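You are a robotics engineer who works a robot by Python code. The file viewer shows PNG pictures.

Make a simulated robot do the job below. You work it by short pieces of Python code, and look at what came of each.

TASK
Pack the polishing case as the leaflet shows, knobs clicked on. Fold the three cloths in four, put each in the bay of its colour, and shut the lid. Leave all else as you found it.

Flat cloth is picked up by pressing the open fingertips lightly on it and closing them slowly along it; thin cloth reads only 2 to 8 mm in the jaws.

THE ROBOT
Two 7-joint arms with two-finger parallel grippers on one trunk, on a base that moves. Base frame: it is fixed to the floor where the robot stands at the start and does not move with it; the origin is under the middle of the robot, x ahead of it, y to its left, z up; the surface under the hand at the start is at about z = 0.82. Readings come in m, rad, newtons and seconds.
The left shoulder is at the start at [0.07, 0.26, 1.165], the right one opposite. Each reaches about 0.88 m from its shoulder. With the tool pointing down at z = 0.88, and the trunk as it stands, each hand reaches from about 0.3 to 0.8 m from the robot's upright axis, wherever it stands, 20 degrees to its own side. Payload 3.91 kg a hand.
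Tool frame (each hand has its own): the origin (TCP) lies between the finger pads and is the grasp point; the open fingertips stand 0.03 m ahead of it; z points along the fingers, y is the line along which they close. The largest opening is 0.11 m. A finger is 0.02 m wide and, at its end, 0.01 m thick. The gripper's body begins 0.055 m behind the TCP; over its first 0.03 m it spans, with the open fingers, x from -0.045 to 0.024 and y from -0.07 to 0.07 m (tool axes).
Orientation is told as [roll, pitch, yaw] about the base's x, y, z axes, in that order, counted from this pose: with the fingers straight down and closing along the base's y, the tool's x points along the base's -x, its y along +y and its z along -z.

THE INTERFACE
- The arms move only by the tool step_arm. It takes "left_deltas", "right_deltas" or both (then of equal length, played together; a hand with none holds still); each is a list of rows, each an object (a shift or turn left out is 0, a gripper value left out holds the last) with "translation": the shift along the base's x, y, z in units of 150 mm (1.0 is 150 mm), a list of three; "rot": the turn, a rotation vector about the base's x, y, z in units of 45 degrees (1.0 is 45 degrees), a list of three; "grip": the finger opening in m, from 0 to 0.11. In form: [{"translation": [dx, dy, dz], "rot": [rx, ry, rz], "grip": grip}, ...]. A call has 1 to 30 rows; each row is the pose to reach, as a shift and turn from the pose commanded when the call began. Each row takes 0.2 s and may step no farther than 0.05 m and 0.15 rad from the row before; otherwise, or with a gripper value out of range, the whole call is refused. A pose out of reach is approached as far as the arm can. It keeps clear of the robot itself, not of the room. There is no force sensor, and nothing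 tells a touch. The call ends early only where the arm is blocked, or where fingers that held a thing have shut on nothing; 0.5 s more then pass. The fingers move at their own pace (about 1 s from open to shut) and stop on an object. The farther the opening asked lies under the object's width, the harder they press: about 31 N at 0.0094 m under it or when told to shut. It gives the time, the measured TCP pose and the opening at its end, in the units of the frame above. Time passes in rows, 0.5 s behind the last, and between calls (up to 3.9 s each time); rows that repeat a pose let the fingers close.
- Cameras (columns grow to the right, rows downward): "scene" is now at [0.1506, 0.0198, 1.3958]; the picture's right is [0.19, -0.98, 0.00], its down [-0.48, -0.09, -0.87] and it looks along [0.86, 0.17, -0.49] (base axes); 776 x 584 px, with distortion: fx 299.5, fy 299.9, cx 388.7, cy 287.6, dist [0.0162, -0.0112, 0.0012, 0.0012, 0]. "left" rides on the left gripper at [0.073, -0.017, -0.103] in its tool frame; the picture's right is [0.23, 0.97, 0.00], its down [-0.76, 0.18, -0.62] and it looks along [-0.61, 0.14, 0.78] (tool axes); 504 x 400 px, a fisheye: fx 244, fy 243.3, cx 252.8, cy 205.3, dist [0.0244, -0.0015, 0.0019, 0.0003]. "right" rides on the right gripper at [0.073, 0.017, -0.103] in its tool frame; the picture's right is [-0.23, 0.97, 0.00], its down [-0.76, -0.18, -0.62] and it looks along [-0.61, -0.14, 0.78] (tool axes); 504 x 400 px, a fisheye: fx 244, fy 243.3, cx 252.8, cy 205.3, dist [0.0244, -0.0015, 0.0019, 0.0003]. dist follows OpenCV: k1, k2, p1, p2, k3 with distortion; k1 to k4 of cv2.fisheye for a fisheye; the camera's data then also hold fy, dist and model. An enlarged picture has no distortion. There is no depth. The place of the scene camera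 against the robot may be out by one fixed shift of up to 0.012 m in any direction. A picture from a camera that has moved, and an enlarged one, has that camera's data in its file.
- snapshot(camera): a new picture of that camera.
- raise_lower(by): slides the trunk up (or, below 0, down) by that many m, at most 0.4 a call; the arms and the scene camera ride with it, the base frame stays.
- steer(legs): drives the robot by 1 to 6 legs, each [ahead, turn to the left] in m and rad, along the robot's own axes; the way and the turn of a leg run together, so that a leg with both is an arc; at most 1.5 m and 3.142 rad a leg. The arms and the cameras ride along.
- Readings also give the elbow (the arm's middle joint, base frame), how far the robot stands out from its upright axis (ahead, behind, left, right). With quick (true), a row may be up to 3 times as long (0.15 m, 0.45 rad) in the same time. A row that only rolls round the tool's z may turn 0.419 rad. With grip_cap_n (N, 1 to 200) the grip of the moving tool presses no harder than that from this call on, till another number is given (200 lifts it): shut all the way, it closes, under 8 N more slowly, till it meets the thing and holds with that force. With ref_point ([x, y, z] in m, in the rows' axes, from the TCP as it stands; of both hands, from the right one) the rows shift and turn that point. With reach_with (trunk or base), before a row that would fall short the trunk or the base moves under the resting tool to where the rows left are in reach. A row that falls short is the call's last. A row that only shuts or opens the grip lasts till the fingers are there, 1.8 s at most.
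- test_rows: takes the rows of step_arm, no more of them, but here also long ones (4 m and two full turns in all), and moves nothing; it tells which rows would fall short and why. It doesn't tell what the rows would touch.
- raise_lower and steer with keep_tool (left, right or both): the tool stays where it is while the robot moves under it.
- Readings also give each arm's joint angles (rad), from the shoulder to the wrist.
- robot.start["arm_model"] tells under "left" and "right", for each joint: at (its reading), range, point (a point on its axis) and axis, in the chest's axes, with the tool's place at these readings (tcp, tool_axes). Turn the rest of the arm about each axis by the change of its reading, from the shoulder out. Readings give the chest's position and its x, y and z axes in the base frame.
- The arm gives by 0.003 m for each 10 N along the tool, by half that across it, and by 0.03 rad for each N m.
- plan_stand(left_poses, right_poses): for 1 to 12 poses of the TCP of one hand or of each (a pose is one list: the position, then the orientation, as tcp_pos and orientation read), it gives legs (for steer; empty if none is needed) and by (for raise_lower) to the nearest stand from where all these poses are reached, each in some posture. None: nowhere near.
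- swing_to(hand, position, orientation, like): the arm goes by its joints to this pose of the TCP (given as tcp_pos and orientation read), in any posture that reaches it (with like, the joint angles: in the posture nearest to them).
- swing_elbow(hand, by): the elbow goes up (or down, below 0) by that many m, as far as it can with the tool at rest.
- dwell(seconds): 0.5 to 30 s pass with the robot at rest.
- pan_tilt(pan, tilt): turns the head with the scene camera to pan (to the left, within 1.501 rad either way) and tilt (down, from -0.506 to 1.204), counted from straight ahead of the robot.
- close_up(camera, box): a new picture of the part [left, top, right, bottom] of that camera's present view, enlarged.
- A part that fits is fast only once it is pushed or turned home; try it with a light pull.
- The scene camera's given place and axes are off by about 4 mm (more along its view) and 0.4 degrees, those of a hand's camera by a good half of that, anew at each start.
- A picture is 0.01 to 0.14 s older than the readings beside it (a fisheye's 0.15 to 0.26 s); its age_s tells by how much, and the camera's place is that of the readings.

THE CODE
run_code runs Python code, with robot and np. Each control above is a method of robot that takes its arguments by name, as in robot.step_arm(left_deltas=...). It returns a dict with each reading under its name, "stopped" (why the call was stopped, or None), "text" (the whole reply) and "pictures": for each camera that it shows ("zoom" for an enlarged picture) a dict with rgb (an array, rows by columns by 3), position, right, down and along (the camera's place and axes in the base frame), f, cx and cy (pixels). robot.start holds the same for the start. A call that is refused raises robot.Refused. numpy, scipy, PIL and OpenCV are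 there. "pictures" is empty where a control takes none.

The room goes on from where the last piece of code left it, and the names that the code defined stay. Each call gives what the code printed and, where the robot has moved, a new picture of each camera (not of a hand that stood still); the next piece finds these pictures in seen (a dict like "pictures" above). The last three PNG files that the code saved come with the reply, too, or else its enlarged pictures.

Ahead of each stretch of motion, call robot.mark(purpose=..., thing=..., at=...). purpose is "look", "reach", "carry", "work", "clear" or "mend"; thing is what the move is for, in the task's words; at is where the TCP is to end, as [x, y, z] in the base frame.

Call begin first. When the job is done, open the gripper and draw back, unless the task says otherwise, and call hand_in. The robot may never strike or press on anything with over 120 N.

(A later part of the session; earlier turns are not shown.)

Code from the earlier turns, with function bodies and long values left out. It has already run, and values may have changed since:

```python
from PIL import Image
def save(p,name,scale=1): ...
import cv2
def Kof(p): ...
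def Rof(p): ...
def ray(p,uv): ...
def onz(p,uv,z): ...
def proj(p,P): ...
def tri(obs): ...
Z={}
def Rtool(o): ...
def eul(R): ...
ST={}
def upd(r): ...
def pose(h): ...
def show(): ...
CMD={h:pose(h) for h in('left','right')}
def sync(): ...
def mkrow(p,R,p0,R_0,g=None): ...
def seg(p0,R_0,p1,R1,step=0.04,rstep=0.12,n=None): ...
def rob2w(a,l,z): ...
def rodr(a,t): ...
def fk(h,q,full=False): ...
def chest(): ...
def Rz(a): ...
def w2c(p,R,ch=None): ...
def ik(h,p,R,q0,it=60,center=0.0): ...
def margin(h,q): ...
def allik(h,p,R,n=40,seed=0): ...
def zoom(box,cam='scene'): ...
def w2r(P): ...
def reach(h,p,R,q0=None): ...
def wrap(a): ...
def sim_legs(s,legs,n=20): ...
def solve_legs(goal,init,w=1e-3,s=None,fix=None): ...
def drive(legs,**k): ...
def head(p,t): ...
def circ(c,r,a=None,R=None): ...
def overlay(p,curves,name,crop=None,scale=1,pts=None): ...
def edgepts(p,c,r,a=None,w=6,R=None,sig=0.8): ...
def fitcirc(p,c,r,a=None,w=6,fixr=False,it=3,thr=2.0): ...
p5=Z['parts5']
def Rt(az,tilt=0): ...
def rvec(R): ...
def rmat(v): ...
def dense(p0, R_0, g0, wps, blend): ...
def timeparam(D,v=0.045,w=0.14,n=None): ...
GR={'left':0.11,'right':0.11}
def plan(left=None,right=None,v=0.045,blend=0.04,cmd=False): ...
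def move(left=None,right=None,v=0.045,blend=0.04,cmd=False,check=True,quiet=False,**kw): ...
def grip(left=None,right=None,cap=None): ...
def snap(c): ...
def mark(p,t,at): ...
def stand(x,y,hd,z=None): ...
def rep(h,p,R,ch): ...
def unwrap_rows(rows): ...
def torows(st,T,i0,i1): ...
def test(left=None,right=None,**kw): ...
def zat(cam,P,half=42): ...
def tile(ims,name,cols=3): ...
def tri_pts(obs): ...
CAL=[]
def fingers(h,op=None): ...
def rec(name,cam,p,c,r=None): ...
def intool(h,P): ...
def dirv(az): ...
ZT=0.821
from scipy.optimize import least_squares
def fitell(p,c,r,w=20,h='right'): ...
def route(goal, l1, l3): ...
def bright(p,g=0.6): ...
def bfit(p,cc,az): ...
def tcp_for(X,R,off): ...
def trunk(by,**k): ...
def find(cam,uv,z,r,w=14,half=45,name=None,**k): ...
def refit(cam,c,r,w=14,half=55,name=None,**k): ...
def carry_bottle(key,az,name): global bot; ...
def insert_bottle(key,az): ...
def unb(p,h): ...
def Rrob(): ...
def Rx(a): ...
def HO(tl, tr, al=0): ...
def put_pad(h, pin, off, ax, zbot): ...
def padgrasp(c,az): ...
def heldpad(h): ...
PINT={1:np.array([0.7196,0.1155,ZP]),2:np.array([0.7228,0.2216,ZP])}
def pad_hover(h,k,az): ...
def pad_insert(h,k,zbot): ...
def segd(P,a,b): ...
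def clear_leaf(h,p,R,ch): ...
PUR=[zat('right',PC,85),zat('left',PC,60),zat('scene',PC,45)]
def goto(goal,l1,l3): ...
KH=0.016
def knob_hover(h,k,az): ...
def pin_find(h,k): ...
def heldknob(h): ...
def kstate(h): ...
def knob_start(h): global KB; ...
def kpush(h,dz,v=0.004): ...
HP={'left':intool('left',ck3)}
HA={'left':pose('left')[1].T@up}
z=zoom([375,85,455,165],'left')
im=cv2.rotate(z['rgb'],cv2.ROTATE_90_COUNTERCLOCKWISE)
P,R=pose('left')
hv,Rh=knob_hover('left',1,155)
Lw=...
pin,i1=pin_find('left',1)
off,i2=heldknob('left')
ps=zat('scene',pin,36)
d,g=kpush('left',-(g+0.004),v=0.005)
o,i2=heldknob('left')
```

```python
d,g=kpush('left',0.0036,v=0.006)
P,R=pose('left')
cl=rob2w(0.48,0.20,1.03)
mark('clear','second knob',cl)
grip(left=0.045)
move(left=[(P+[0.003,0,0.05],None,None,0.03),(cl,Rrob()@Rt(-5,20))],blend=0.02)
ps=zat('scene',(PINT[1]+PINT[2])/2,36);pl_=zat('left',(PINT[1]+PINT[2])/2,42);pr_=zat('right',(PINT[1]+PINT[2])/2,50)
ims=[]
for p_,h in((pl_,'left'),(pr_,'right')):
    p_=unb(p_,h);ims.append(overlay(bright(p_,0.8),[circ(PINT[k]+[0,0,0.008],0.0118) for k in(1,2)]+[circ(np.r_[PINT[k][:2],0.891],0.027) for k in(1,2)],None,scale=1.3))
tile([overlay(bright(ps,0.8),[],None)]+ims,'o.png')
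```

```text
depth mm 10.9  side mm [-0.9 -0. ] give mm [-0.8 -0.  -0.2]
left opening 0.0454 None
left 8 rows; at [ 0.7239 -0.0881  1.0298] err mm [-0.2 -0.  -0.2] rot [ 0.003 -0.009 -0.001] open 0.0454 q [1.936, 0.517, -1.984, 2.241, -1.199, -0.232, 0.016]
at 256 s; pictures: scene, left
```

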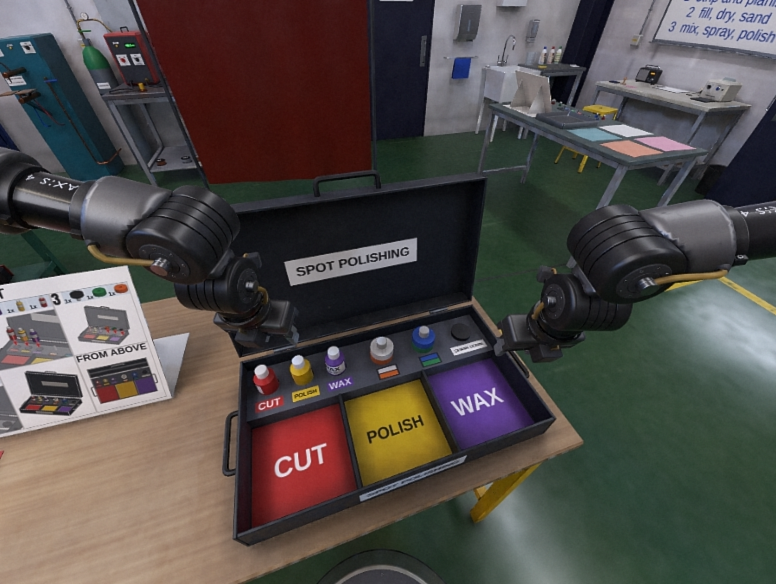

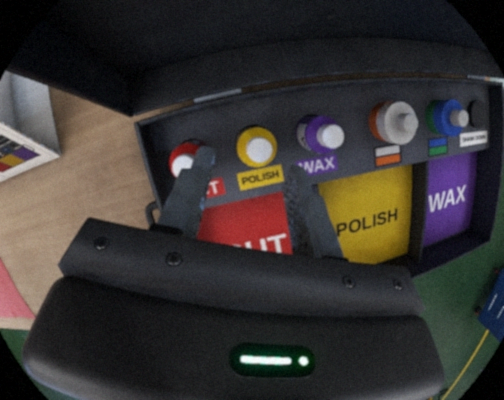

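View /workdir/runs/start0/o.png

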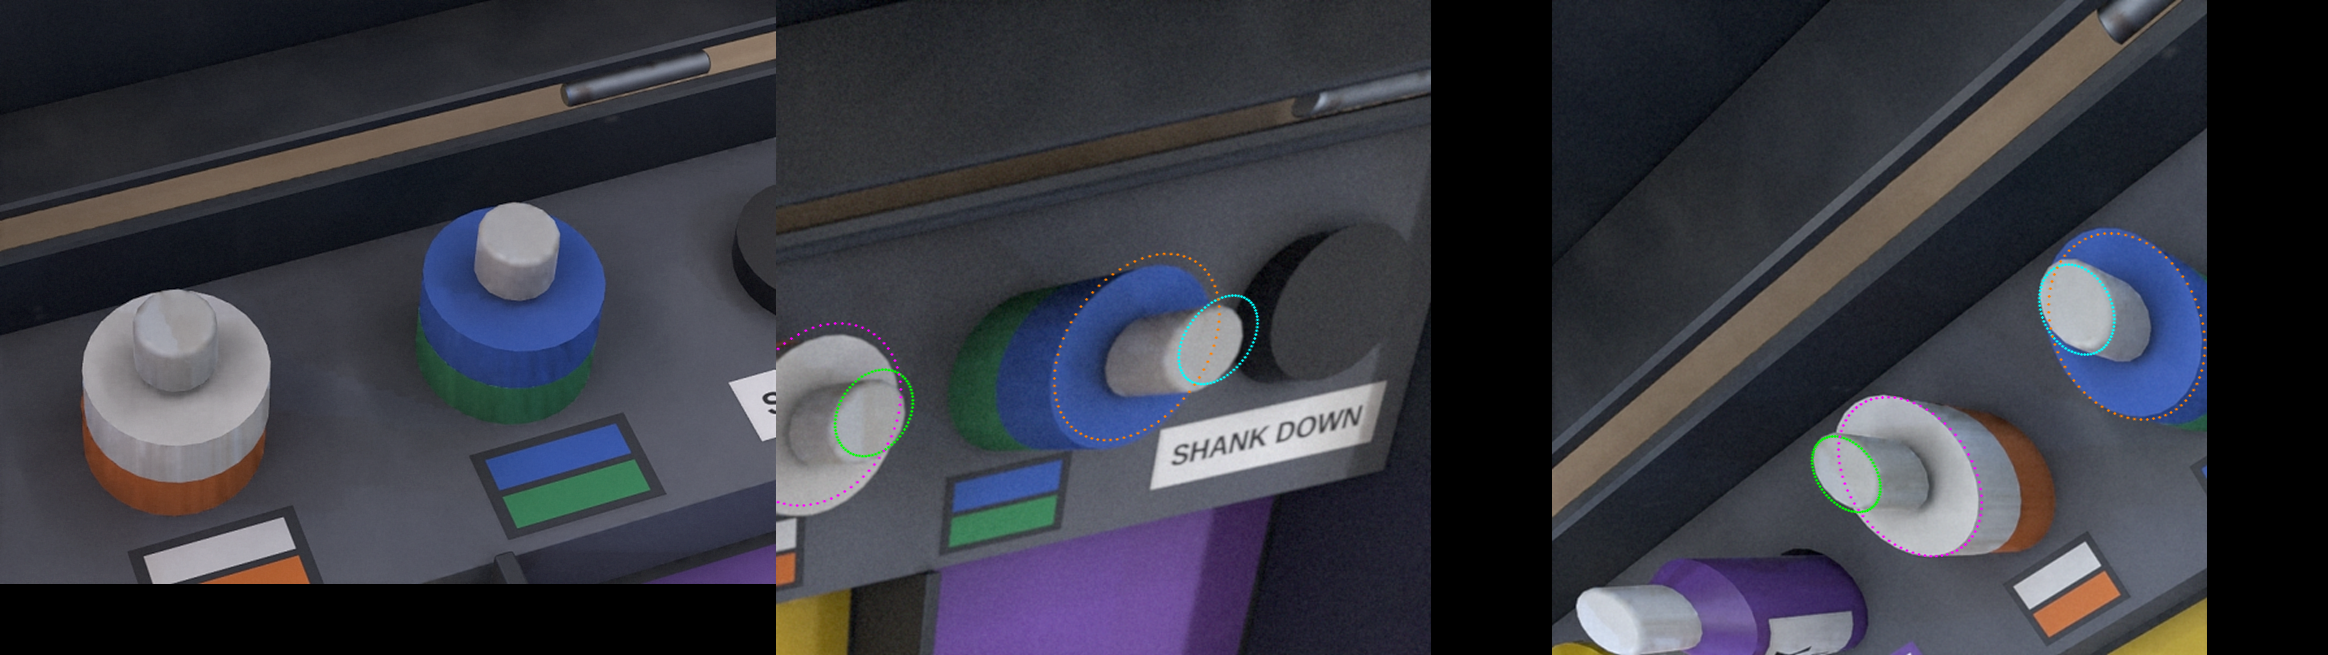

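```python
Z['bays']=zoom([225,335,565,555]);Z['baysR']=zoom([20,40,360,320],'right')
tile([overlay(bright(p,0.8),[],None) for p in PUR],'o2.png')
Image.fromarray(bright(Z['bays'])['rgb']).save('o3.png');Image.fromarray(cv2.resize(bright(Z['baysR'])['rgb'],None,fx=2,fy=2)).save('o4.png')
```

```text
at 256 s; pictures: o3.png, o4.png
```

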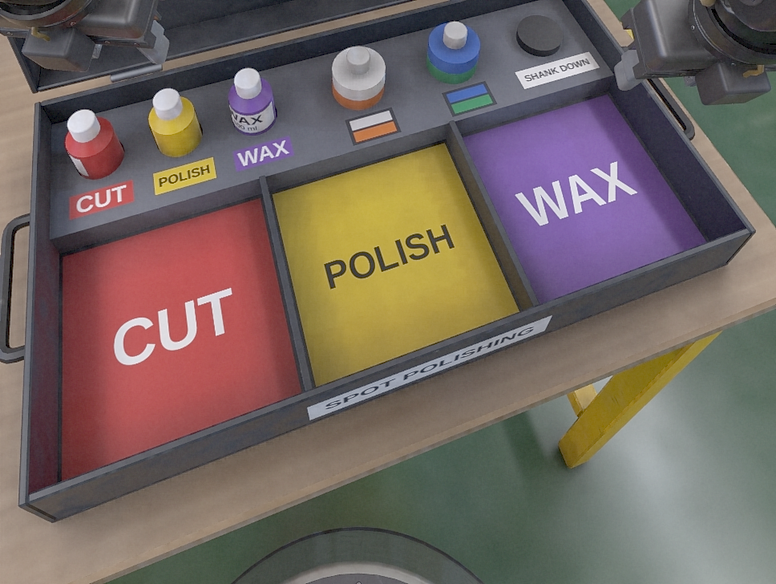

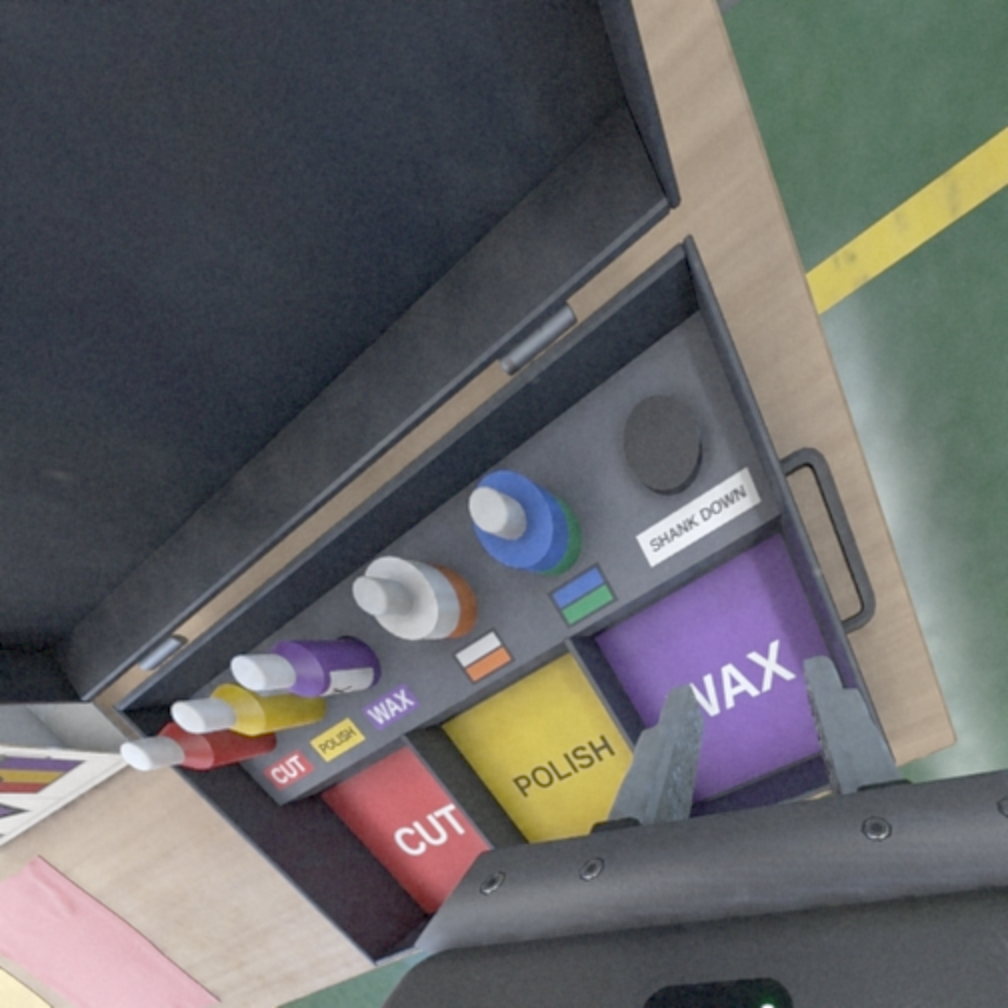

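```python
KN={'white':[0.5975,-0.898,0.839],'orange':[0.487,-1.036,0.839],'green':[0.409,-1.213,0.839],'blue':[0.538,-1.202,0.839],'ycap':[0.3478,-1.1035,0.9196],'POL':[0.718,-0.069,0.855],'WAX':[0.7203,0.0057,0.855]}
ob=[]
for c in CAL:
    if c['cam']=='scene' and c['name'] in KN and c['name']!='ycap': ob.append((c['pic'],proj(c['pic'],c['c']),KN[c['name']],c['base'][2]))
for n,b in[('green',[132,201]),('blue',[97,319]),('orange',[364,293]),('white',[574,437])]:
    c,_,_=fitcirc(p5,onz(p5,b,0.838),0.027,w=5);ob.append((p5,proj(p5,c),KN[n],-3.018))
ob.append((p5,[296,71],KN['ycap'],-3.018))
zb=Z['bays'];hd=ST['robot x, y, heading'][2]
for uv,X,r_ in(([538,32],[0.725,0.326,0.866],0.025),([455,32],[0.7237,0.2216,0.9124],0.0118)):
    c,_,_=fitcirc(zb,onz(zb,uv,X[2]),r_,w=4,thr=0.8);ob.append((zb,proj(zb,c),X,hd))
ob.append((Z['near5'],[88,143],[0.6855,-0.5975,0.837],-3.018));ob.append((Z['near5'],[560,98],[0.6997,-0.4613,0.9196],-3.018))
def corr(p,v,hd):
    q=dict(p);R=Rof(p)@rmat(v[3:6]);q['position']=np.array(p['position'])+Rz(hd)@v[:3]
    q['right'],q['down'],q['along']=R.T;return q
def res(v):
    o=[]
    for p,uv,X,h in ob:
        q=corr(p,v,h);d=np.array(X)-q['position'];r_=ray(q,uv)[0];o+=list((d-r_*(d@r_))/0.001)
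    return np.r_[o,v[:3]/0.01,v[3:]/0.006]
SC=least_squares(res,np.zeros(6)).x;print(SC,np.abs(res(SC)[:-6]).reshape(-1,3).max(1).round(1))
def sc(p): return corr(p,SC,ST['robot x, y, heading'][2])
zb=sc(Z['bays']);zr=unb(Z['baysR'],'right')
print('floor corners',[onz(zb,uv,0.826).round(3).tolist() for uv in([62,256],[258,198],[274,195],[445,142],[465,136],[608,96])])
print('divider tops',[onz(zb,uv,0.861).round(3).tolist() for uv in([264,179],[308,390],[452,124],[534,304])])
print('wall tops',[onz(zb,uv,0.888).round(3).tolist() for uv in([22,500],[754,231],[37,103])])
print(tri([(zb,[452,124]),(zr,[285,320])]),tri([(zb,[608,96]),(zr,[391,265])]))
print('table edge',onz(zb,[[95,582],[775,305]],ZT))
tile([overlay(bright(p,0.8),[],None) for p in PUR],'o2.png')
Z['t']=zoom([225,335,565,555])
```

```text
[-0.0085 -0.0096  0.0008  0.0056 -0.0004 -0.0149] [1.4 0.9 0.8 2.4 2.1 0.2 0.9 0.8 0.5 1.  0.5 2.3 1.7 1.1]
floor corners [[0.786, -0.19, 0.826], [0.79, -0.011, 0.826], [0.793, 0.004, 0.826], [0.795, 0.184, 0.826], [0.796, 0.206, 0.826], [0.803, 0.375, 0.826]]
divider tops [[0.792, -0.002, 0.861], [0.969, -0.009, 0.861], [0.797, 0.187, 0.861], [0.972, 0.182, 0.861]]
wall tops [[0.973, -0.201, 0.888], [0.99, 0.377, 0.888], [0.658, -0.193, 0.888]]
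(array([0.7924, 0.1899, 0.8533]), [0.0004957944999861677, 0.0004957944999863403]) (array([0.7978, 0.3807, 0.8168]), [0.0002996187353492193, 0.00029961873534927136])
table edge [[ 1.0184 -0.1748  0.821 ]
 [ 1.0331  0.3937  0.821 ]]
at 256 s; pictures: none, as the robot has not moved
```

View /workdir/runs/start0/o2.png

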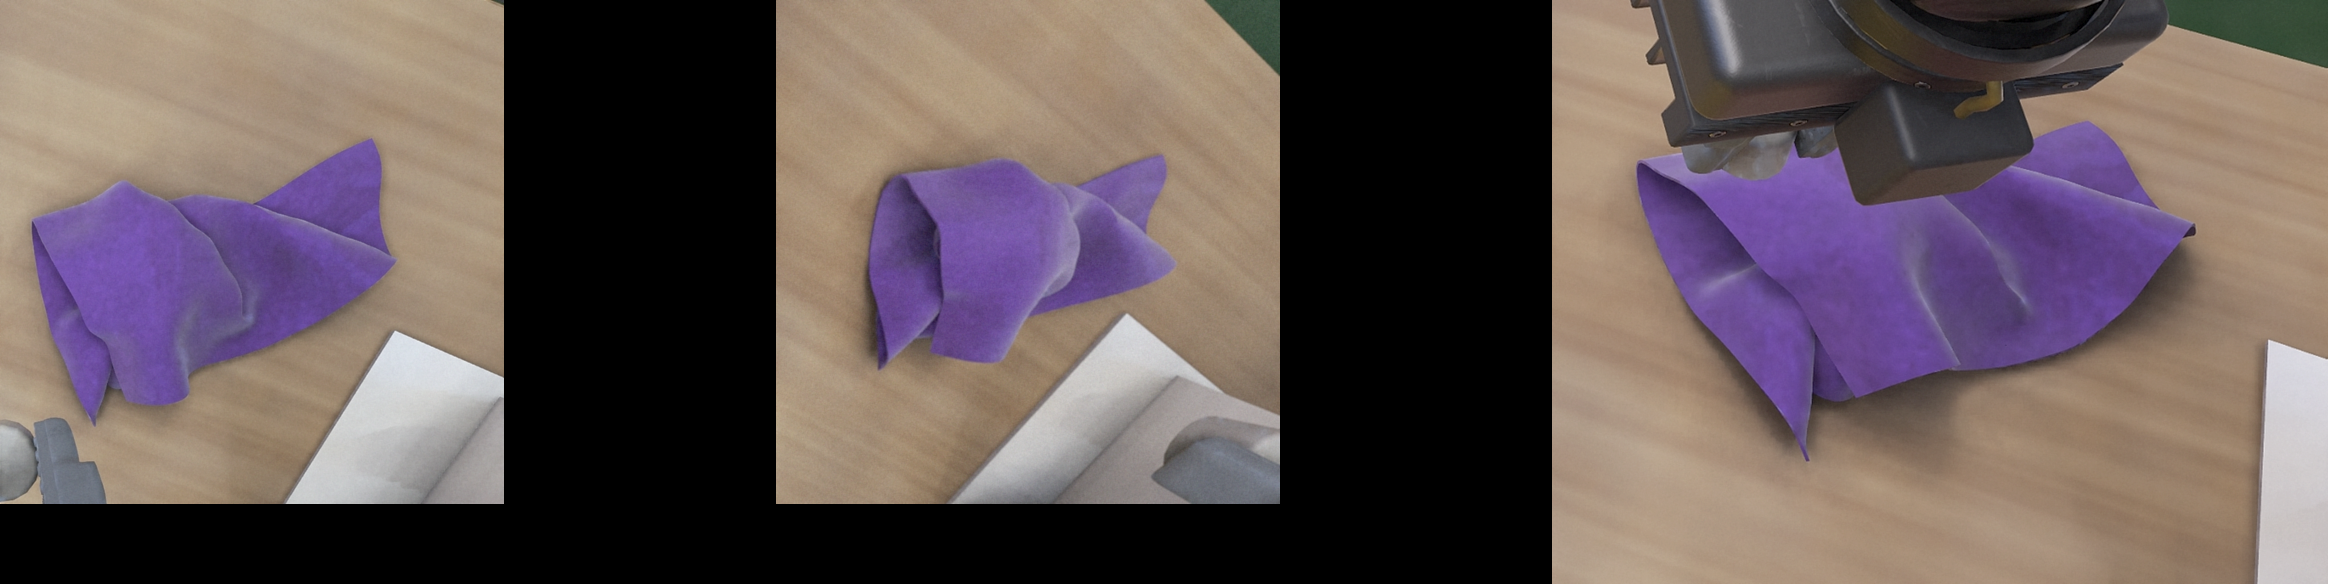

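```python
def Rax(axis,deg): a=np.array(axis,float);return rmat(a/np.linalg.norm(a)*np.radians(deg))
def lean(R,az,deg):  # lean the fingers' pointing direction toward azimuth az
    return Rax(np.cross([0,0,-1],dirv(az)),deg)@R
print(lean(Rt(270,0),180,30)[:,2])
for cz in(1.255,1.31):
  for bx in(1.29,1.32):
    ch=stand(bx,-0.82,180,cz);print(cz,bx)
    for n,P,R in[('far',[0.675,-0.95,0.85],Rt(270,0)),('far hover',[0.675,-0.95,0.92],Rt(270,0)),('top',[0.80,-0.95,0.99],lean(Rt(270,0),180,10)),('end35',[0.95,-0.95,0.86],lean(Rt(270,0),180,35)),('end25',[0.945,-0.95,0.86],lean(Rt(270,0),180,25)),('out',[0.98,-0.95,0.92],lean(Rt(270,0),180,25))]:
        print('  ',n,*rep('left',P,R,ch)[:2])
```

```text
[-0.5    0.    -0.866]
1.255 1.29
   far [ 1.5   0.09 -2.06  1.02 -1.1   0.19  0.99] 0.36
   far hover [ 1.66  0.12 -2.11  1.17 -1.11  0.28  1.09] 0.35
   top [ 1.9   0.27 -2.08  2.01 -1.08 -0.05  1.68] 0.38
   end35 none [ 0.34  0.13 -0.39]
   end25 [ 1.59 -0.25 -2.49  2.38 -1.3  -0.85  2.7 ] 0.07
   out none [ 0.31  0.13 -0.33]
1.255 1.32
   far [ 1.47 -0.   -2.12  0.76 -1.11  0.31  0.86] 0.36
   far hover [ 1.64  0.04 -2.14  0.95 -1.13  0.38  0.97] 0.34
   top [ 1.88  0.27 -2.08  1.89 -1.09 -0.01  1.58] 0.38
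   end35 none [ 0.37  0.13 -0.39]
   end25 [ 1.6  -0.09 -2.4   2.3  -1.24 -0.82  2.43] 0.16
   out none [ 0.34  0.13 -0.33]
1.31 1.29
   far [ 1.37  0.05 -2.03  0.83 -1.08  0.15  0.87] 0.38
   far hover [ 1.53  0.1  -2.07  1.06 -1.11  0.21  1.02] 0.36
   top [ 1.76  0.27 -2.08  1.95 -1.09 -0.17  1.63] 0.38
   end35 none [ 0.34  0.13 -0.45]
   end25 [ 1.41 -0.14 -2.47  2.21 -1.32 -0.94  2.51] 0.09
   out none [ 0.31  0.13 -0.39]
1.31 1.32
   far [ 1.35 -0.09 -2.23  0.53 -1.02  0.4   0.81] 0.31
   far hover [ 1.51  0.01 -2.12  0.81 -1.12  0.32  0.89] 0.35
   top [ 1.74  0.27 -2.07  1.83 -1.08 -0.12  1.53] 0.38
   end35 none [ 0.37  0.13 -0.45]
   end25 [ 1.41  0.01 -2.36  2.15 -1.25 -0.92  2.23] 0.21
   out [ 1.6  -0.29 -2.5   2.41 -1.31 -0.85  2.76] 0.06
at 256 s; pictures: none, as the robot has not moved
```

```python
for cz in(1.255,):
  for bx in(1.31,1.33):
    ch=stand(bx,-0.82,180,cz);print(cz,bx)
    print('  far',*rep('left',[0.675,-0.95,0.85],Rt(270,0),ch)[:2])
    for t in(-15,-25):
      for n,P,R in[('end35',[0.95,-0.96,0.86],lean(Rt(270,t),180,35)),('end25',[0.945,-0.96,0.86],lean(Rt(270,t),180,25)),('out',[0.98,-0.97,0.92],lean(Rt(270,t),180,25))]:
        print('  ',t,n,*rep('left',P,R,ch)[:2])
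```

```text
1.255 1.31
  far [ 1.48  0.03 -2.09  0.85 -1.11  0.26  0.9 ] 0.36
   -15 end35 [ 1.44  0.39 -2.49  2.4  -0.19 -1.35  1.08] 0.07
   -15 end25 [ 1.35  0.46 -2.08  2.37 -1.02 -1.05  1.64] 0.14
   -15 out none [ 0.33  0.15 -0.33]
   -25 end35 [ 0.49  0.84 -1.28  2.38 -0.36 -1.07  0.18] 0.14
   -25 end25 [ 1.    0.79 -1.7   2.35 -0.67 -0.93  0.87] 0.16
   -25 out none [ 0.33  0.15 -0.33]
1.255 1.33
  far [ 1.47 -0.05 -2.18  0.65 -1.09  0.39  0.83] 0.35
   -15 end35 [ 1.28  0.48 -2.08  2.36 -0.97 -1.27  1.5 ] 0.15
   -15 end25 [ 1.32  0.52 -1.99  2.32 -1.   -0.98  1.5 ] 0.19
   -15 out none [ 0.35  0.15 -0.33]
   -25 end35 [ 0.69  0.85 -1.48  2.34 -0.31 -1.03  0.28] 0.18
   -25 end25 [ 1.04  0.78 -1.71  2.3  -0.67 -0.87  0.87] 0.21
   -25 out none [ 0.35  0.15 -0.33]
at 256 s; pictures: none, as the robot has not moved
```

```python
mark('reach','red cloth',[0.80,-0.82,1.03])
print(route((1.29,-0.82,180),-0.22,0.28))
goto((1.29,-0.82,180),-0.22,0.28)
head(0,0.9)
```

```text
[[-0.22, 2.02895068033849], [0.6814381821404396, 0.0], [0.28, -1.669358026748694]]
left [1.6231, -0.4291, 1.0295] [0.005, 0.349, 1.552] 0.0454 [1.934, 0.517, -1.983, 2.248, -1.201, -0.243, 0.021] [1.843, -0.324, 1.366]
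right [1.1826, -0.4483, 1.0195] [-0.004, 0.349, 1.728] 0.0454 [1.937, 0.665, -2.032, 2.313, -1.187, -0.288, -0.066] [0.95, -0.3639, 1.355]
base [1.3922, 0.0375, -1.5] chest [1.3931, 0.0381, 1.2552] t 260.7 stopped None
['cut short: leg 1']
[[0.6753069213789437, 0.04455048698953171], [0.28, -1.6861431405786744]]
left [0.8198, -1.0013, 1.0295] [0.005, 0.349, -0.107] 0.0454 [1.934, 0.518, -1.983, 2.248, -1.203, -0.243, 0.021] [0.904, -1.23, 1.365]
right [0.8394, -0.5605, 1.0195] [-0.004, 0.349, 0.07] 0.0454 [1.936, 0.665, -2.03, 2.313, -1.187, -0.288, -0.066] [0.9431, -0.335, 1.355]
base [1.3054, -0.8132, 3.125] chest [1.3054, -0.813, 1.2552] t 268.7 stopped None
['cut short: leg 2']
at 270 s; pictures: scene, right, left
```

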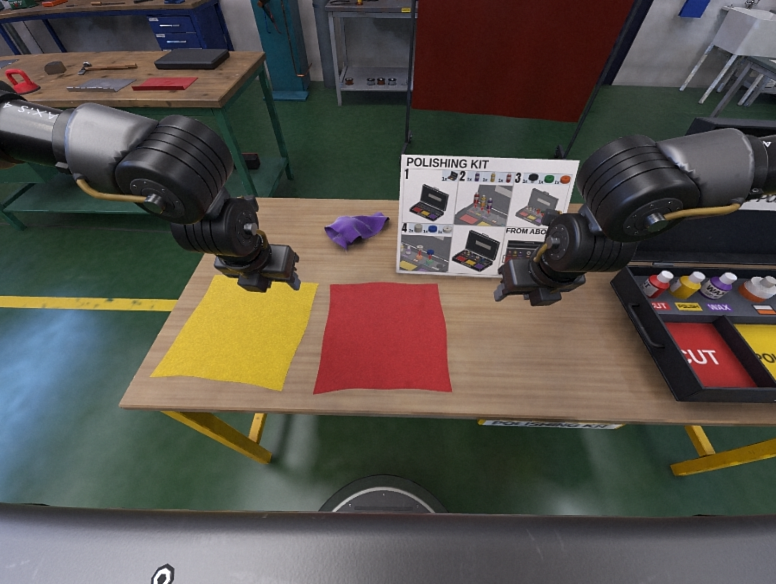

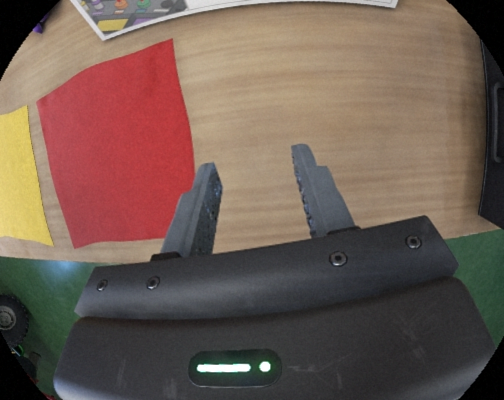

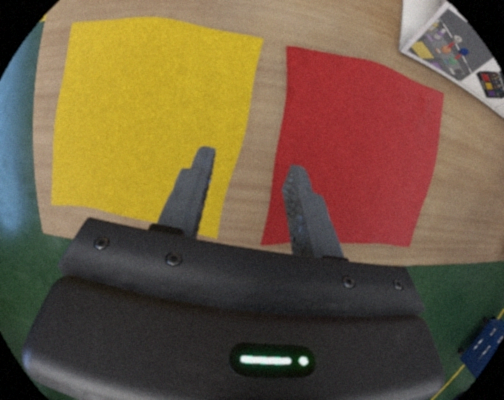

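```python
def ortho(p,x0,x1,y0,y1,z,ppm=2000,grid=0.05,g=1.0):
    xs=np.arange(x0,x1,1/ppm);ys=np.arange(y0,y1,1/ppm)
    X,Y=np.meshgrid(xs,ys,indexing='ij');P=np.c_[X.ravel(),Y.ravel(),np.full(X.size,z)]
    c=(P-np.array(p['position']))@Rof(p);a=c[:,0]/c[:,2];b=c[:,1]/c[:,2];r2=a*a+b*b
    if p.get('model')=='fisheye':
        d=p['dist'];r=np.sqrt(r2)+1e-9;t=np.arctan(r);s=t*(1+d[0]*t**2+d[1]*t**4+d[2]*t**6+d[3]*t**8)/r;a,b=a*s,b*s
    elif p.get('dist') is not None:
        d=p['dist'];s=1+d[0]*r2+d[1]*r2**2;a,b=a*s+2*d[2]*a*b+d[3]*(r2+2*a*a),b*s+d[2]*(r2+2*b*b)+2*d[3]*a*b
    u=np.where(c[:,2]>0.01,a*p['f']+p['cx'],-1).reshape(X.shape).astype(np.float32);v=(b*p.get('fy',p['f'])+p['cy']).reshape(X.shape).astype(np.float32)
    im=cv2.remap(p['rgb'],u,v,cv2.INTER_CUBIC)
    if g!=1: im=(255*(im/255.)**g).astype(np.uint8)
    im=np.ascontiguousarray(im)
    if grid:
        o=im.copy()
        for x in np.arange(np.ceil(x0/grid)*grid,x1,grid):
            k=int(round((x-x0)*ppm));cv2.line(o,(0,k),(o.shape[1],k),(255,255,255),1);cv2.putText(im,'%.2f'%x,(2,k-2),0,0.4,(0,255,255),1,cv2.LINE_AA);cv2.putText(o,'%.2f'%x,(2,k-2),0,0.4,(0,255,255),1,cv2.LINE_AA)
        for y in np.arange(np.ceil(y0/grid)*grid,y1,grid):
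            k=int(round((y-y0)*ppm));cv2.line(o,(k,0),(k,o.shape[0]),(255,255,255),1);cv2.putText(im,'%.2f'%y,(k+2,11),0,0.4,(0,255,255),1,cv2.LINE_AA);cv2.putText(o,'%.2f'%y,(k+2,11),0,0.4,(0,255,255),1,cv2.LINE_AA)
        im=cv2.addWeighted(im,0.7,o,0.3,0)
    return im
def zreg(cam,x0,x1,y0,y1,z):
    p=snap(cam);uv=proj(p,[[x,y,z] for x in(x0,(x0+x1)/2,x1) for y in(y0,(y0+y1)/2,y1)]);H,W=p['rgb'].shape[:2]
    q=zoom([max(0,uv[:,0].min()-6),max(0,uv[:,1].min()-6),min(W,uv[:,0].max()+6),min(H,uv[:,1].max()+6)],cam)
    return sc(q) if cam=='scene' else unb(q,cam)
HUE={'red':(170,190),'yellow':(21,33),'purple':(120,150)}
def mask(im,col):
    h=cv2.cvtColor(im,cv2.COLOR_RGB2HSV);H=h[...,0].astype(int);lo,hi=HUE[col]
    if hi>180: H=np.where(H<90,H+180,H);hi=185
    m=((H>=lo)&(H<=hi)&(h[...,1]>(130 if col=='yellow' else 70))).astype(np.uint8)
    return cv2.morphologyEx(m,cv2.MORPH_OPEN,np.ones((3,3),np.uint8))
def outline(p,col,box,z,ppm=2000):
    im=ortho(p,*box,z,ppm,grid=0);cs,_=cv2.findContours(mask(im,col),cv2.RETR_EXTERNAL,cv2.CHAIN_APPROX_NONE)
    c=max(cs,key=cv2.contourArea)[:,0,:];return np.c_[box[0]+c[:,1]/ppm,box[2]+c[:,0]/ppm]
def corners(O,ang=0):
    Q=O@Rz(np.radians(ang))[:2,:2]
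    return {n:O[np.argmax(Q@s)] for n,s in(('FL',(-1,-1)),('FR',(-1,1)),('NL',(1,-1)),('NR',(1,1)))}
box=(0.60,1.0,-1.02,-0.60)
ps=zreg('scene',*box,0.822);pl_=unb(snap('left'),'left');pr_=unb(snap('right'),'right')
for p_ in(ps,pl_,pr_): print(corners(outline(p_,'red',box,0.822)))
tile([ortho(p_,*box,0.822,1500) for p_ in(ps,pl_,pr_)],'o.png');Image.fromarray(ps['rgb']).save('o2.png')
```

```text
{'FL': array([ 0.665 , -0.9535]), 'FR': array([ 0.6605, -0.662 ]), 'NL': array([ 0.96 , -0.954]), 'NR': array([ 0.955, -0.663])}
{'FL': array([ 0.668 , -0.9525]), 'FR': array([ 0.666, -0.667]), 'NL': array([ 0.959, -0.955]), 'NR': array([ 0.955 , -0.6675])}
{'FL': array([ 0.6635, -0.9555]), 'FR': array([ 0.6615, -0.663 ]), 'NL': array([ 0.9575, -0.959 ]), 'NR': array([ 0.946, -0.734])}
at 270 s; pictures: o.png, o2.png
```

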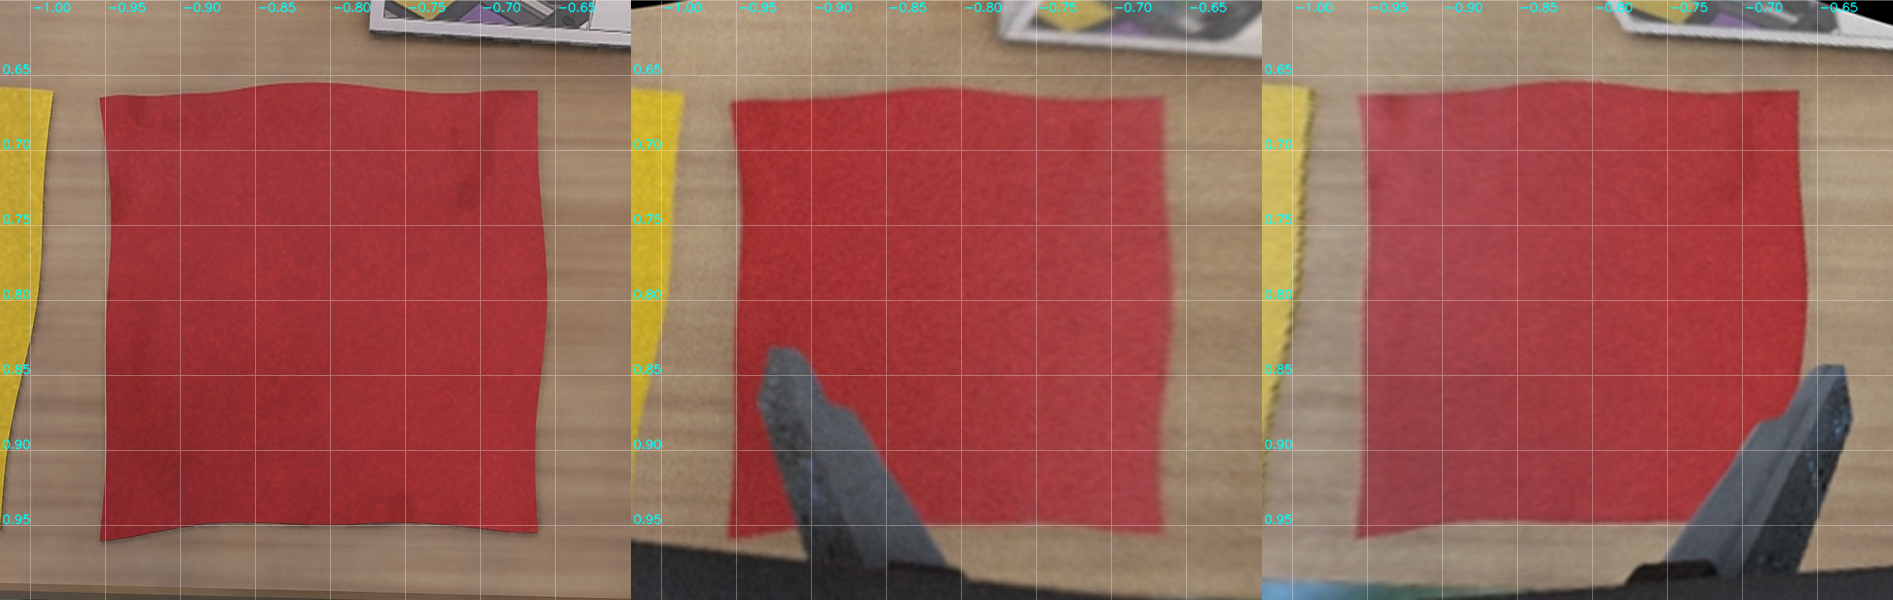

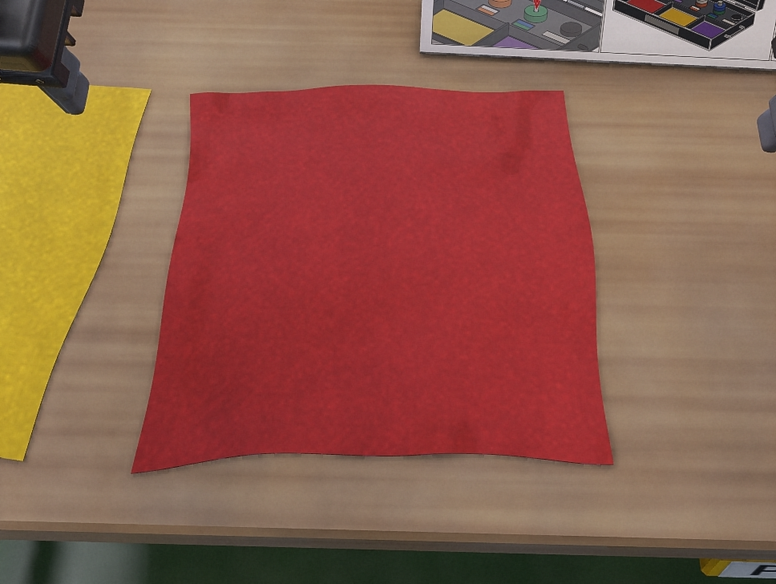

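```python
gL=np.array([0.690,-0.926,0.85]);gR=np.array([0.688,-0.691,0.85])
RLc,RRc=Rt(270,0),Rt(90,0)
Lw=[(gL+[0.005,0,0.05],RLc,0.032),(gL+[0,0,0.008],None,None,0.02),(gL,None,None,0.005)]
Rw=[(gR+[0.005,0,0.05],RRc,0.032),(gR+[0,0,0.008],None,None,0.02),(gR,None,None,0.005)]
mark('reach','red cloth (far corners)',gL)
move(Lw,Rw,blend=0.02)
tile([overlay(zat(h,pose(h)[0]-[0,0,0.02],60),[],None) for h in('left','right')],'o.png')
```

```text
left 17 rows; at [ 0.6903 -0.9259  0.8518] err mm [0.3 0.1 1.8] rot [-0.     0.003  0.002] open 0.0324 q [1.463, 0.091, -1.955, 0.988, -1.182, 0.119, 0.956]
right 17 rows; at [ 0.6878 -0.691   0.8518] err mm [-0.2  0.   1.8] rot [-0.002  0.002 -0.002] open 0.0324 q [1.461, 0.049, -1.972, 0.92, -1.175, 0.154, 0.911]
at 273 s; pictures: scene, right, left, o.png
```

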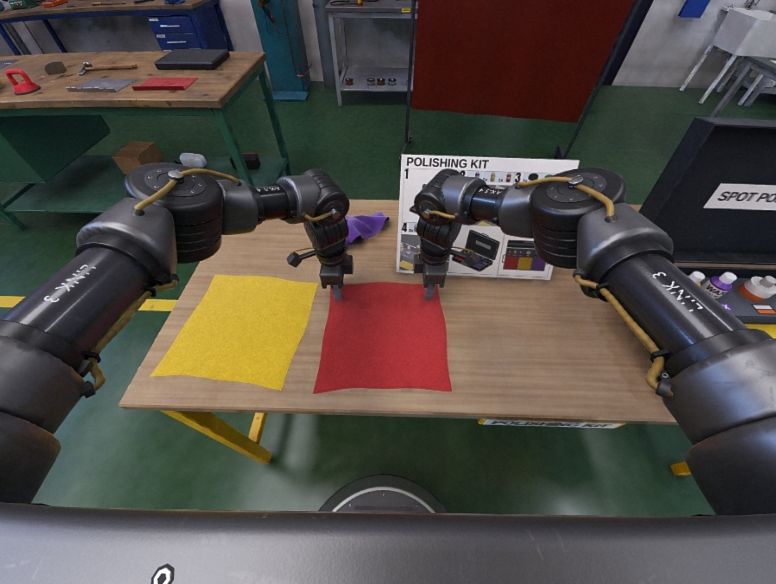

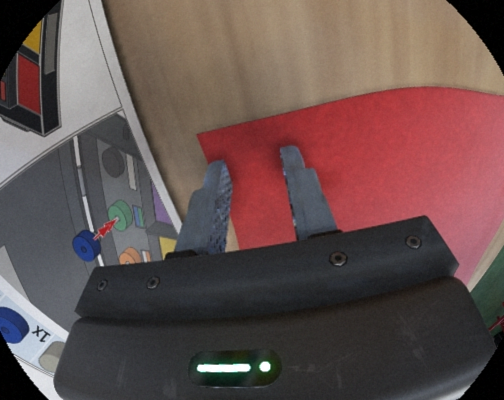

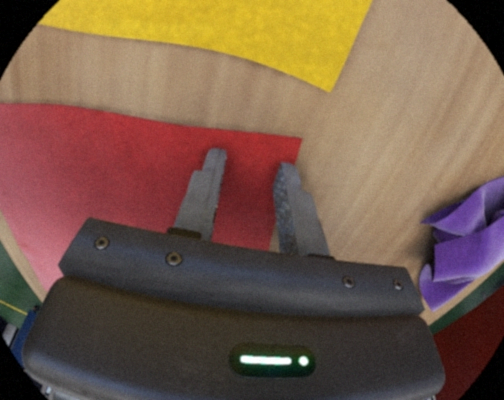

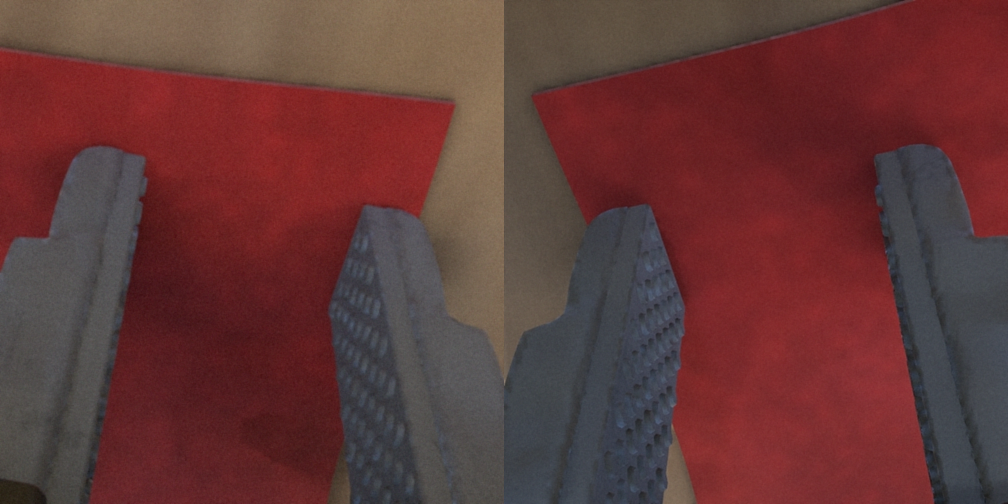

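```python
def pinch(shift,step=0.0045,frac=0.45,dz=0.0):
    # shift: {hand: unit direction in which the hand moves while closing}
    g0=max(GR[h] for h in shift);n=int(np.ceil(g0/step));k={}
    for h,d in shift.items():
        rows=[]
        for i in range(1,n+1):
            g=GR[h]*(1-i/n);rows.append({'translation':[float(x) for x in (np.array(d)*frac*(GR[h]-g)+[0,0,dz*i/n])/0.15],'grip':float(max(g,0))})
        rows.append(dict(rows[-1]));k[h+'_deltas']=rows
    r=upd(robot.step_arm(**k))
    for h,d in shift.items():
        CMD[h]=(CMD[h][0]+np.array(d)*frac*GR[h]+[0,0,dz],CMD[h][1]);GR[h]=0.0
        print(h,'opening',ST[h+'_opening'],'give',((pose(h)[0]-CMD[h][0])*1000).round(1),r['stopped'])
    return r
mark('work','red cloth (pinch the far corners)',gL+[0.014,0,0])
pinch({'left':[1,0,0],'right':[1,0,0]})
tile([overlay(zat(h,pose(h)[0]-[0,0,0.02],60),[],None) for h in('left','right')],'o.png')
Image.fromarray(zreg('scene',*box,0.822)['rgb']).save('o2.png')
```

```text
left opening 0.0023 give [-0.6  0.3  1.9] None
right opening 0.0031 give [-0.5 -0.4  1.9] None
at 276 s; pictures: scene, right, left, o.png, o2.png
```

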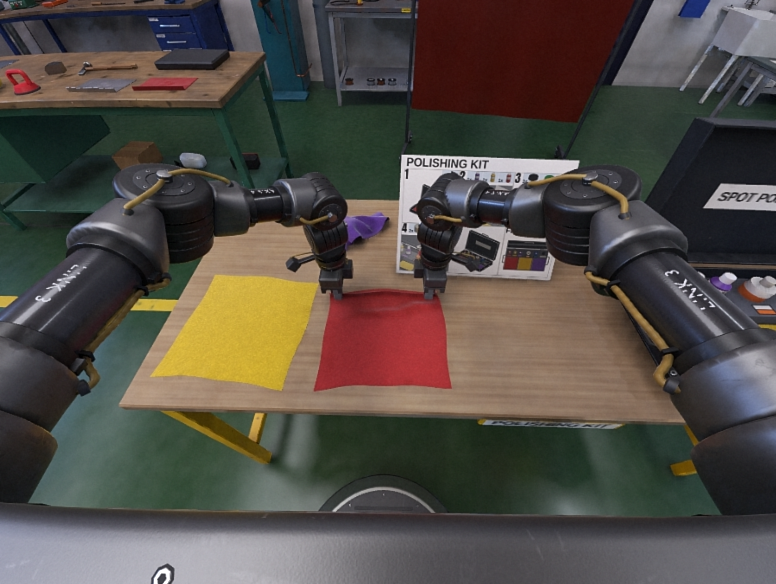

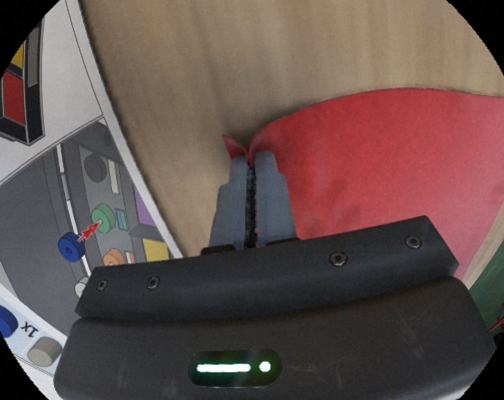

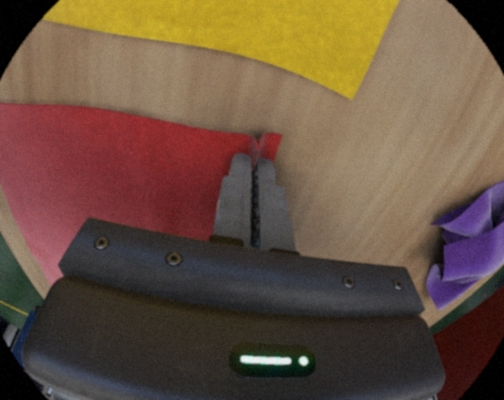

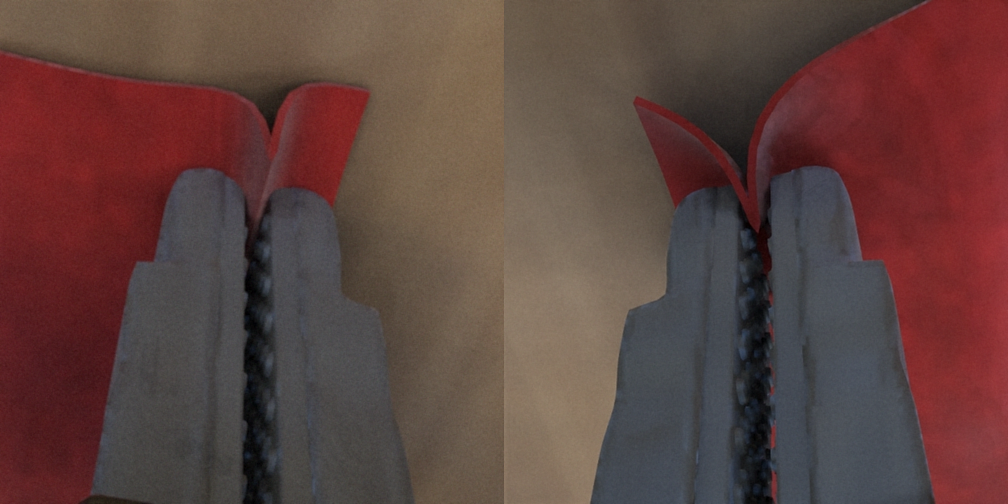

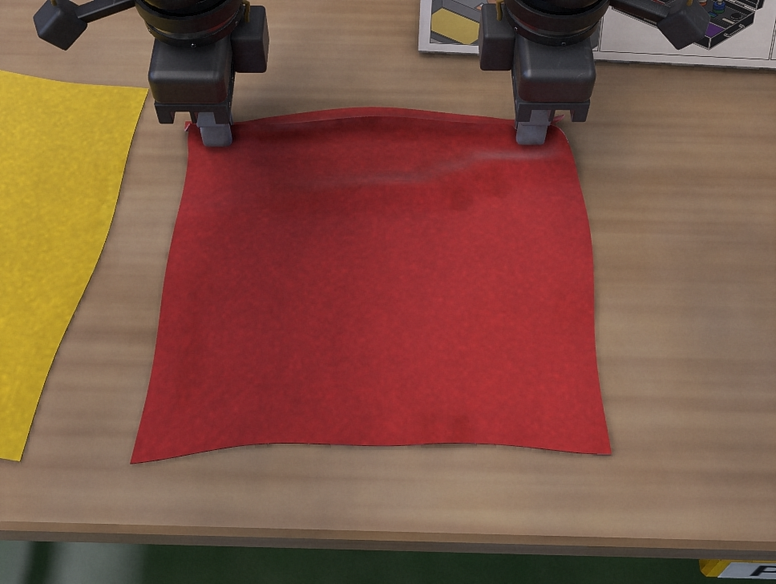

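```python
def tipof(h,cmd=False):
    P,R=CMD[h] if cmd else pose(h);return P+0.03*R[:,2]
def attip(T,R,g=None,v=None): return (np.array(T)-0.03*R[:,2],R,g,v)
tL,tR=tipof('left'),tipof('right')
mark('work','red cloth (first fold)',[0.93,-0.926,0.86])
W={h:[attip(t+[0.012,0,0.035],R),attip(t+[0.05,0,0.075],lean(R,180,8))] for h,t,R in(('left',tL,RLc),('right',tR,RRc))}
move(W['left'],W['right'],v=0.02,blend=0.02,cmd=True)
drive([[-0.09,0]])
Image.fromarray(zreg('scene',*box,0.822)['rgb']).save('o2.png')
```

```text
left 6 rows; at [ 0.7575 -0.9256  0.927 ] err mm [-0.4  0.1  0.4] rot [0.003 0.    0.   ] open 0.0023 q [1.604, 0.278, -1.864, 1.648, -1.255, -0.126, 1.381]
right 6 rows; at [ 0.7555 -0.691   0.9262] err mm [-0.4  0.5 -0.4] rot [-0.003  0.001 -0.003] open 0.0022 q [1.59, 0.258, -1.847, 1.611, -1.264, -0.129, 1.339]
left [0.8477, -0.9279, 0.9255] [0.136, -0.003, 1.573] 0.0023 [1.602, 0.276, -1.866, 1.646, -1.255, -0.126, 1.379] [0.951, -1.143, 1.258]
right [0.8453, -0.6936, 0.9248] [-0.138, -0.003, -1.572] 0.0022 [1.59, 0.258, -1.847, 1.611, -1.264, -0.127, 1.339] [0.957, -0.48, 1.254]
base [1.3961, -0.8121, 3.128] chest [1.3941, -0.8137, 1.2549] t 279.8 stopped None
[]
at 280 s; pictures: scene, right, left, o2.png
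```

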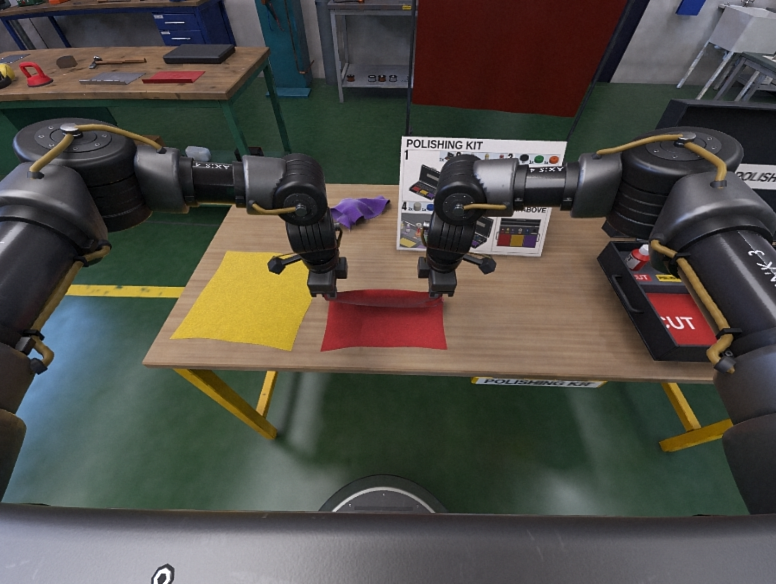

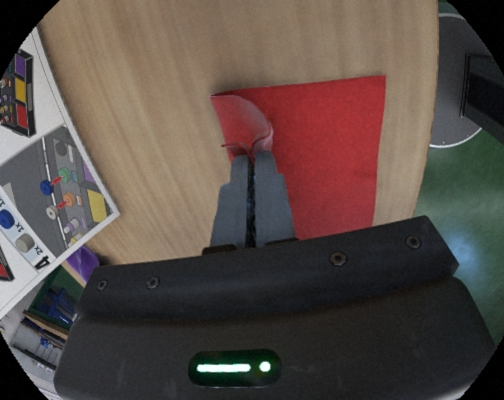

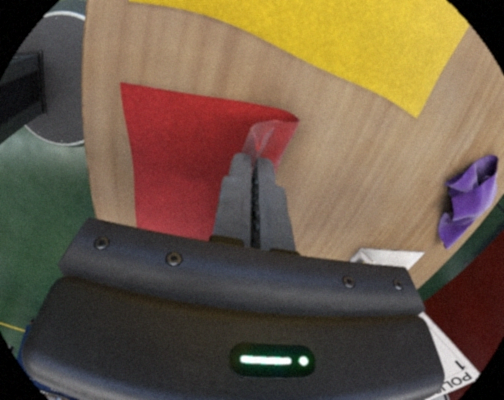

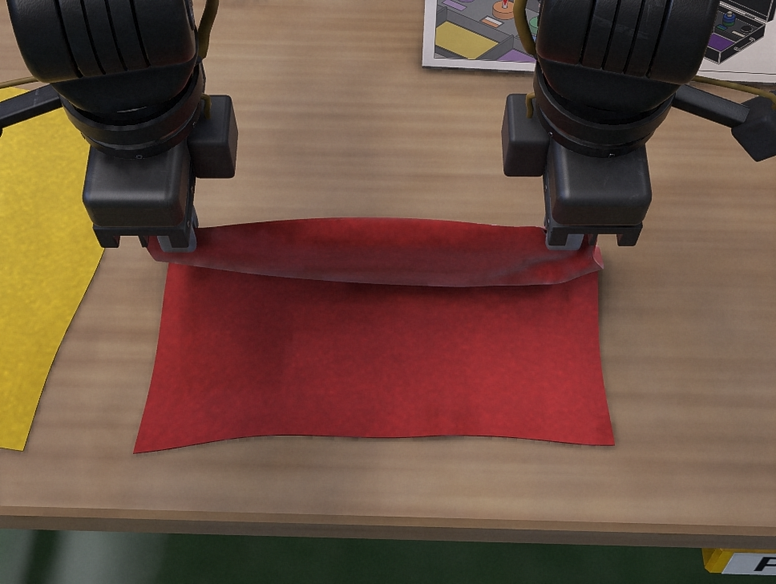

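```python
ps=zreg('scene',*box,0.822);C=corners(outline(ps,'red',box,0.822));print(C)
eL=np.array([C['NL'][0]-0.043,C['NL'][1]+0.027,0.836]);eR=np.array([C['NR'][0]-0.043,C['NR'][1]-0.027,0.836])
W={h:[attip(e+[-0.02,0,0.025],lean(R,180,24)),attip(e,lean(R,180,36))] for h,e,R in(('left',eL,RLc),('right',eR,RRc))}
print(test(W['left'],W['right'],v=0.02))
move(W['left'],W['right'],v=0.02,blend=0.02)
tile([overlay(zat(h,tipof(h),75),[],None) for h in('left','right')],'o.png')
Image.fromarray(zreg('scene',0.72,1.0,-1.02,-0.6,0.822)['rgb']).save('o2.png')
```

```text
{'FL': array([ 0.7895, -0.97  ]), 'FR': array([ 0.7855, -0.661 ]), 'NL': array([ 0.954, -0.954]), 'NR': array([ 0.9475, -0.662 ])}
(7, 'every row is in reach')
left 7 rows; at [ 0.9308 -0.9262  0.8618] err mm [2.2 0.8 1.5] rot [ 0.002  0.002 -0.004] open 0.0023 q [1.531, 0.052, -2.262, 2.073, -1.309, -0.918, 2.15]
right 7 rows; at [ 0.9238 -0.6893  0.8619] err mm [ 1.7 -0.3  1.6] rot [-0.002  0.002  0.004] open 0.0022 q [1.504, 0.12, -2.199, 2.049, -1.283, -0.934, 2.004]
at 283 s; pictures: scene, right, left, o.png, o2.png
```

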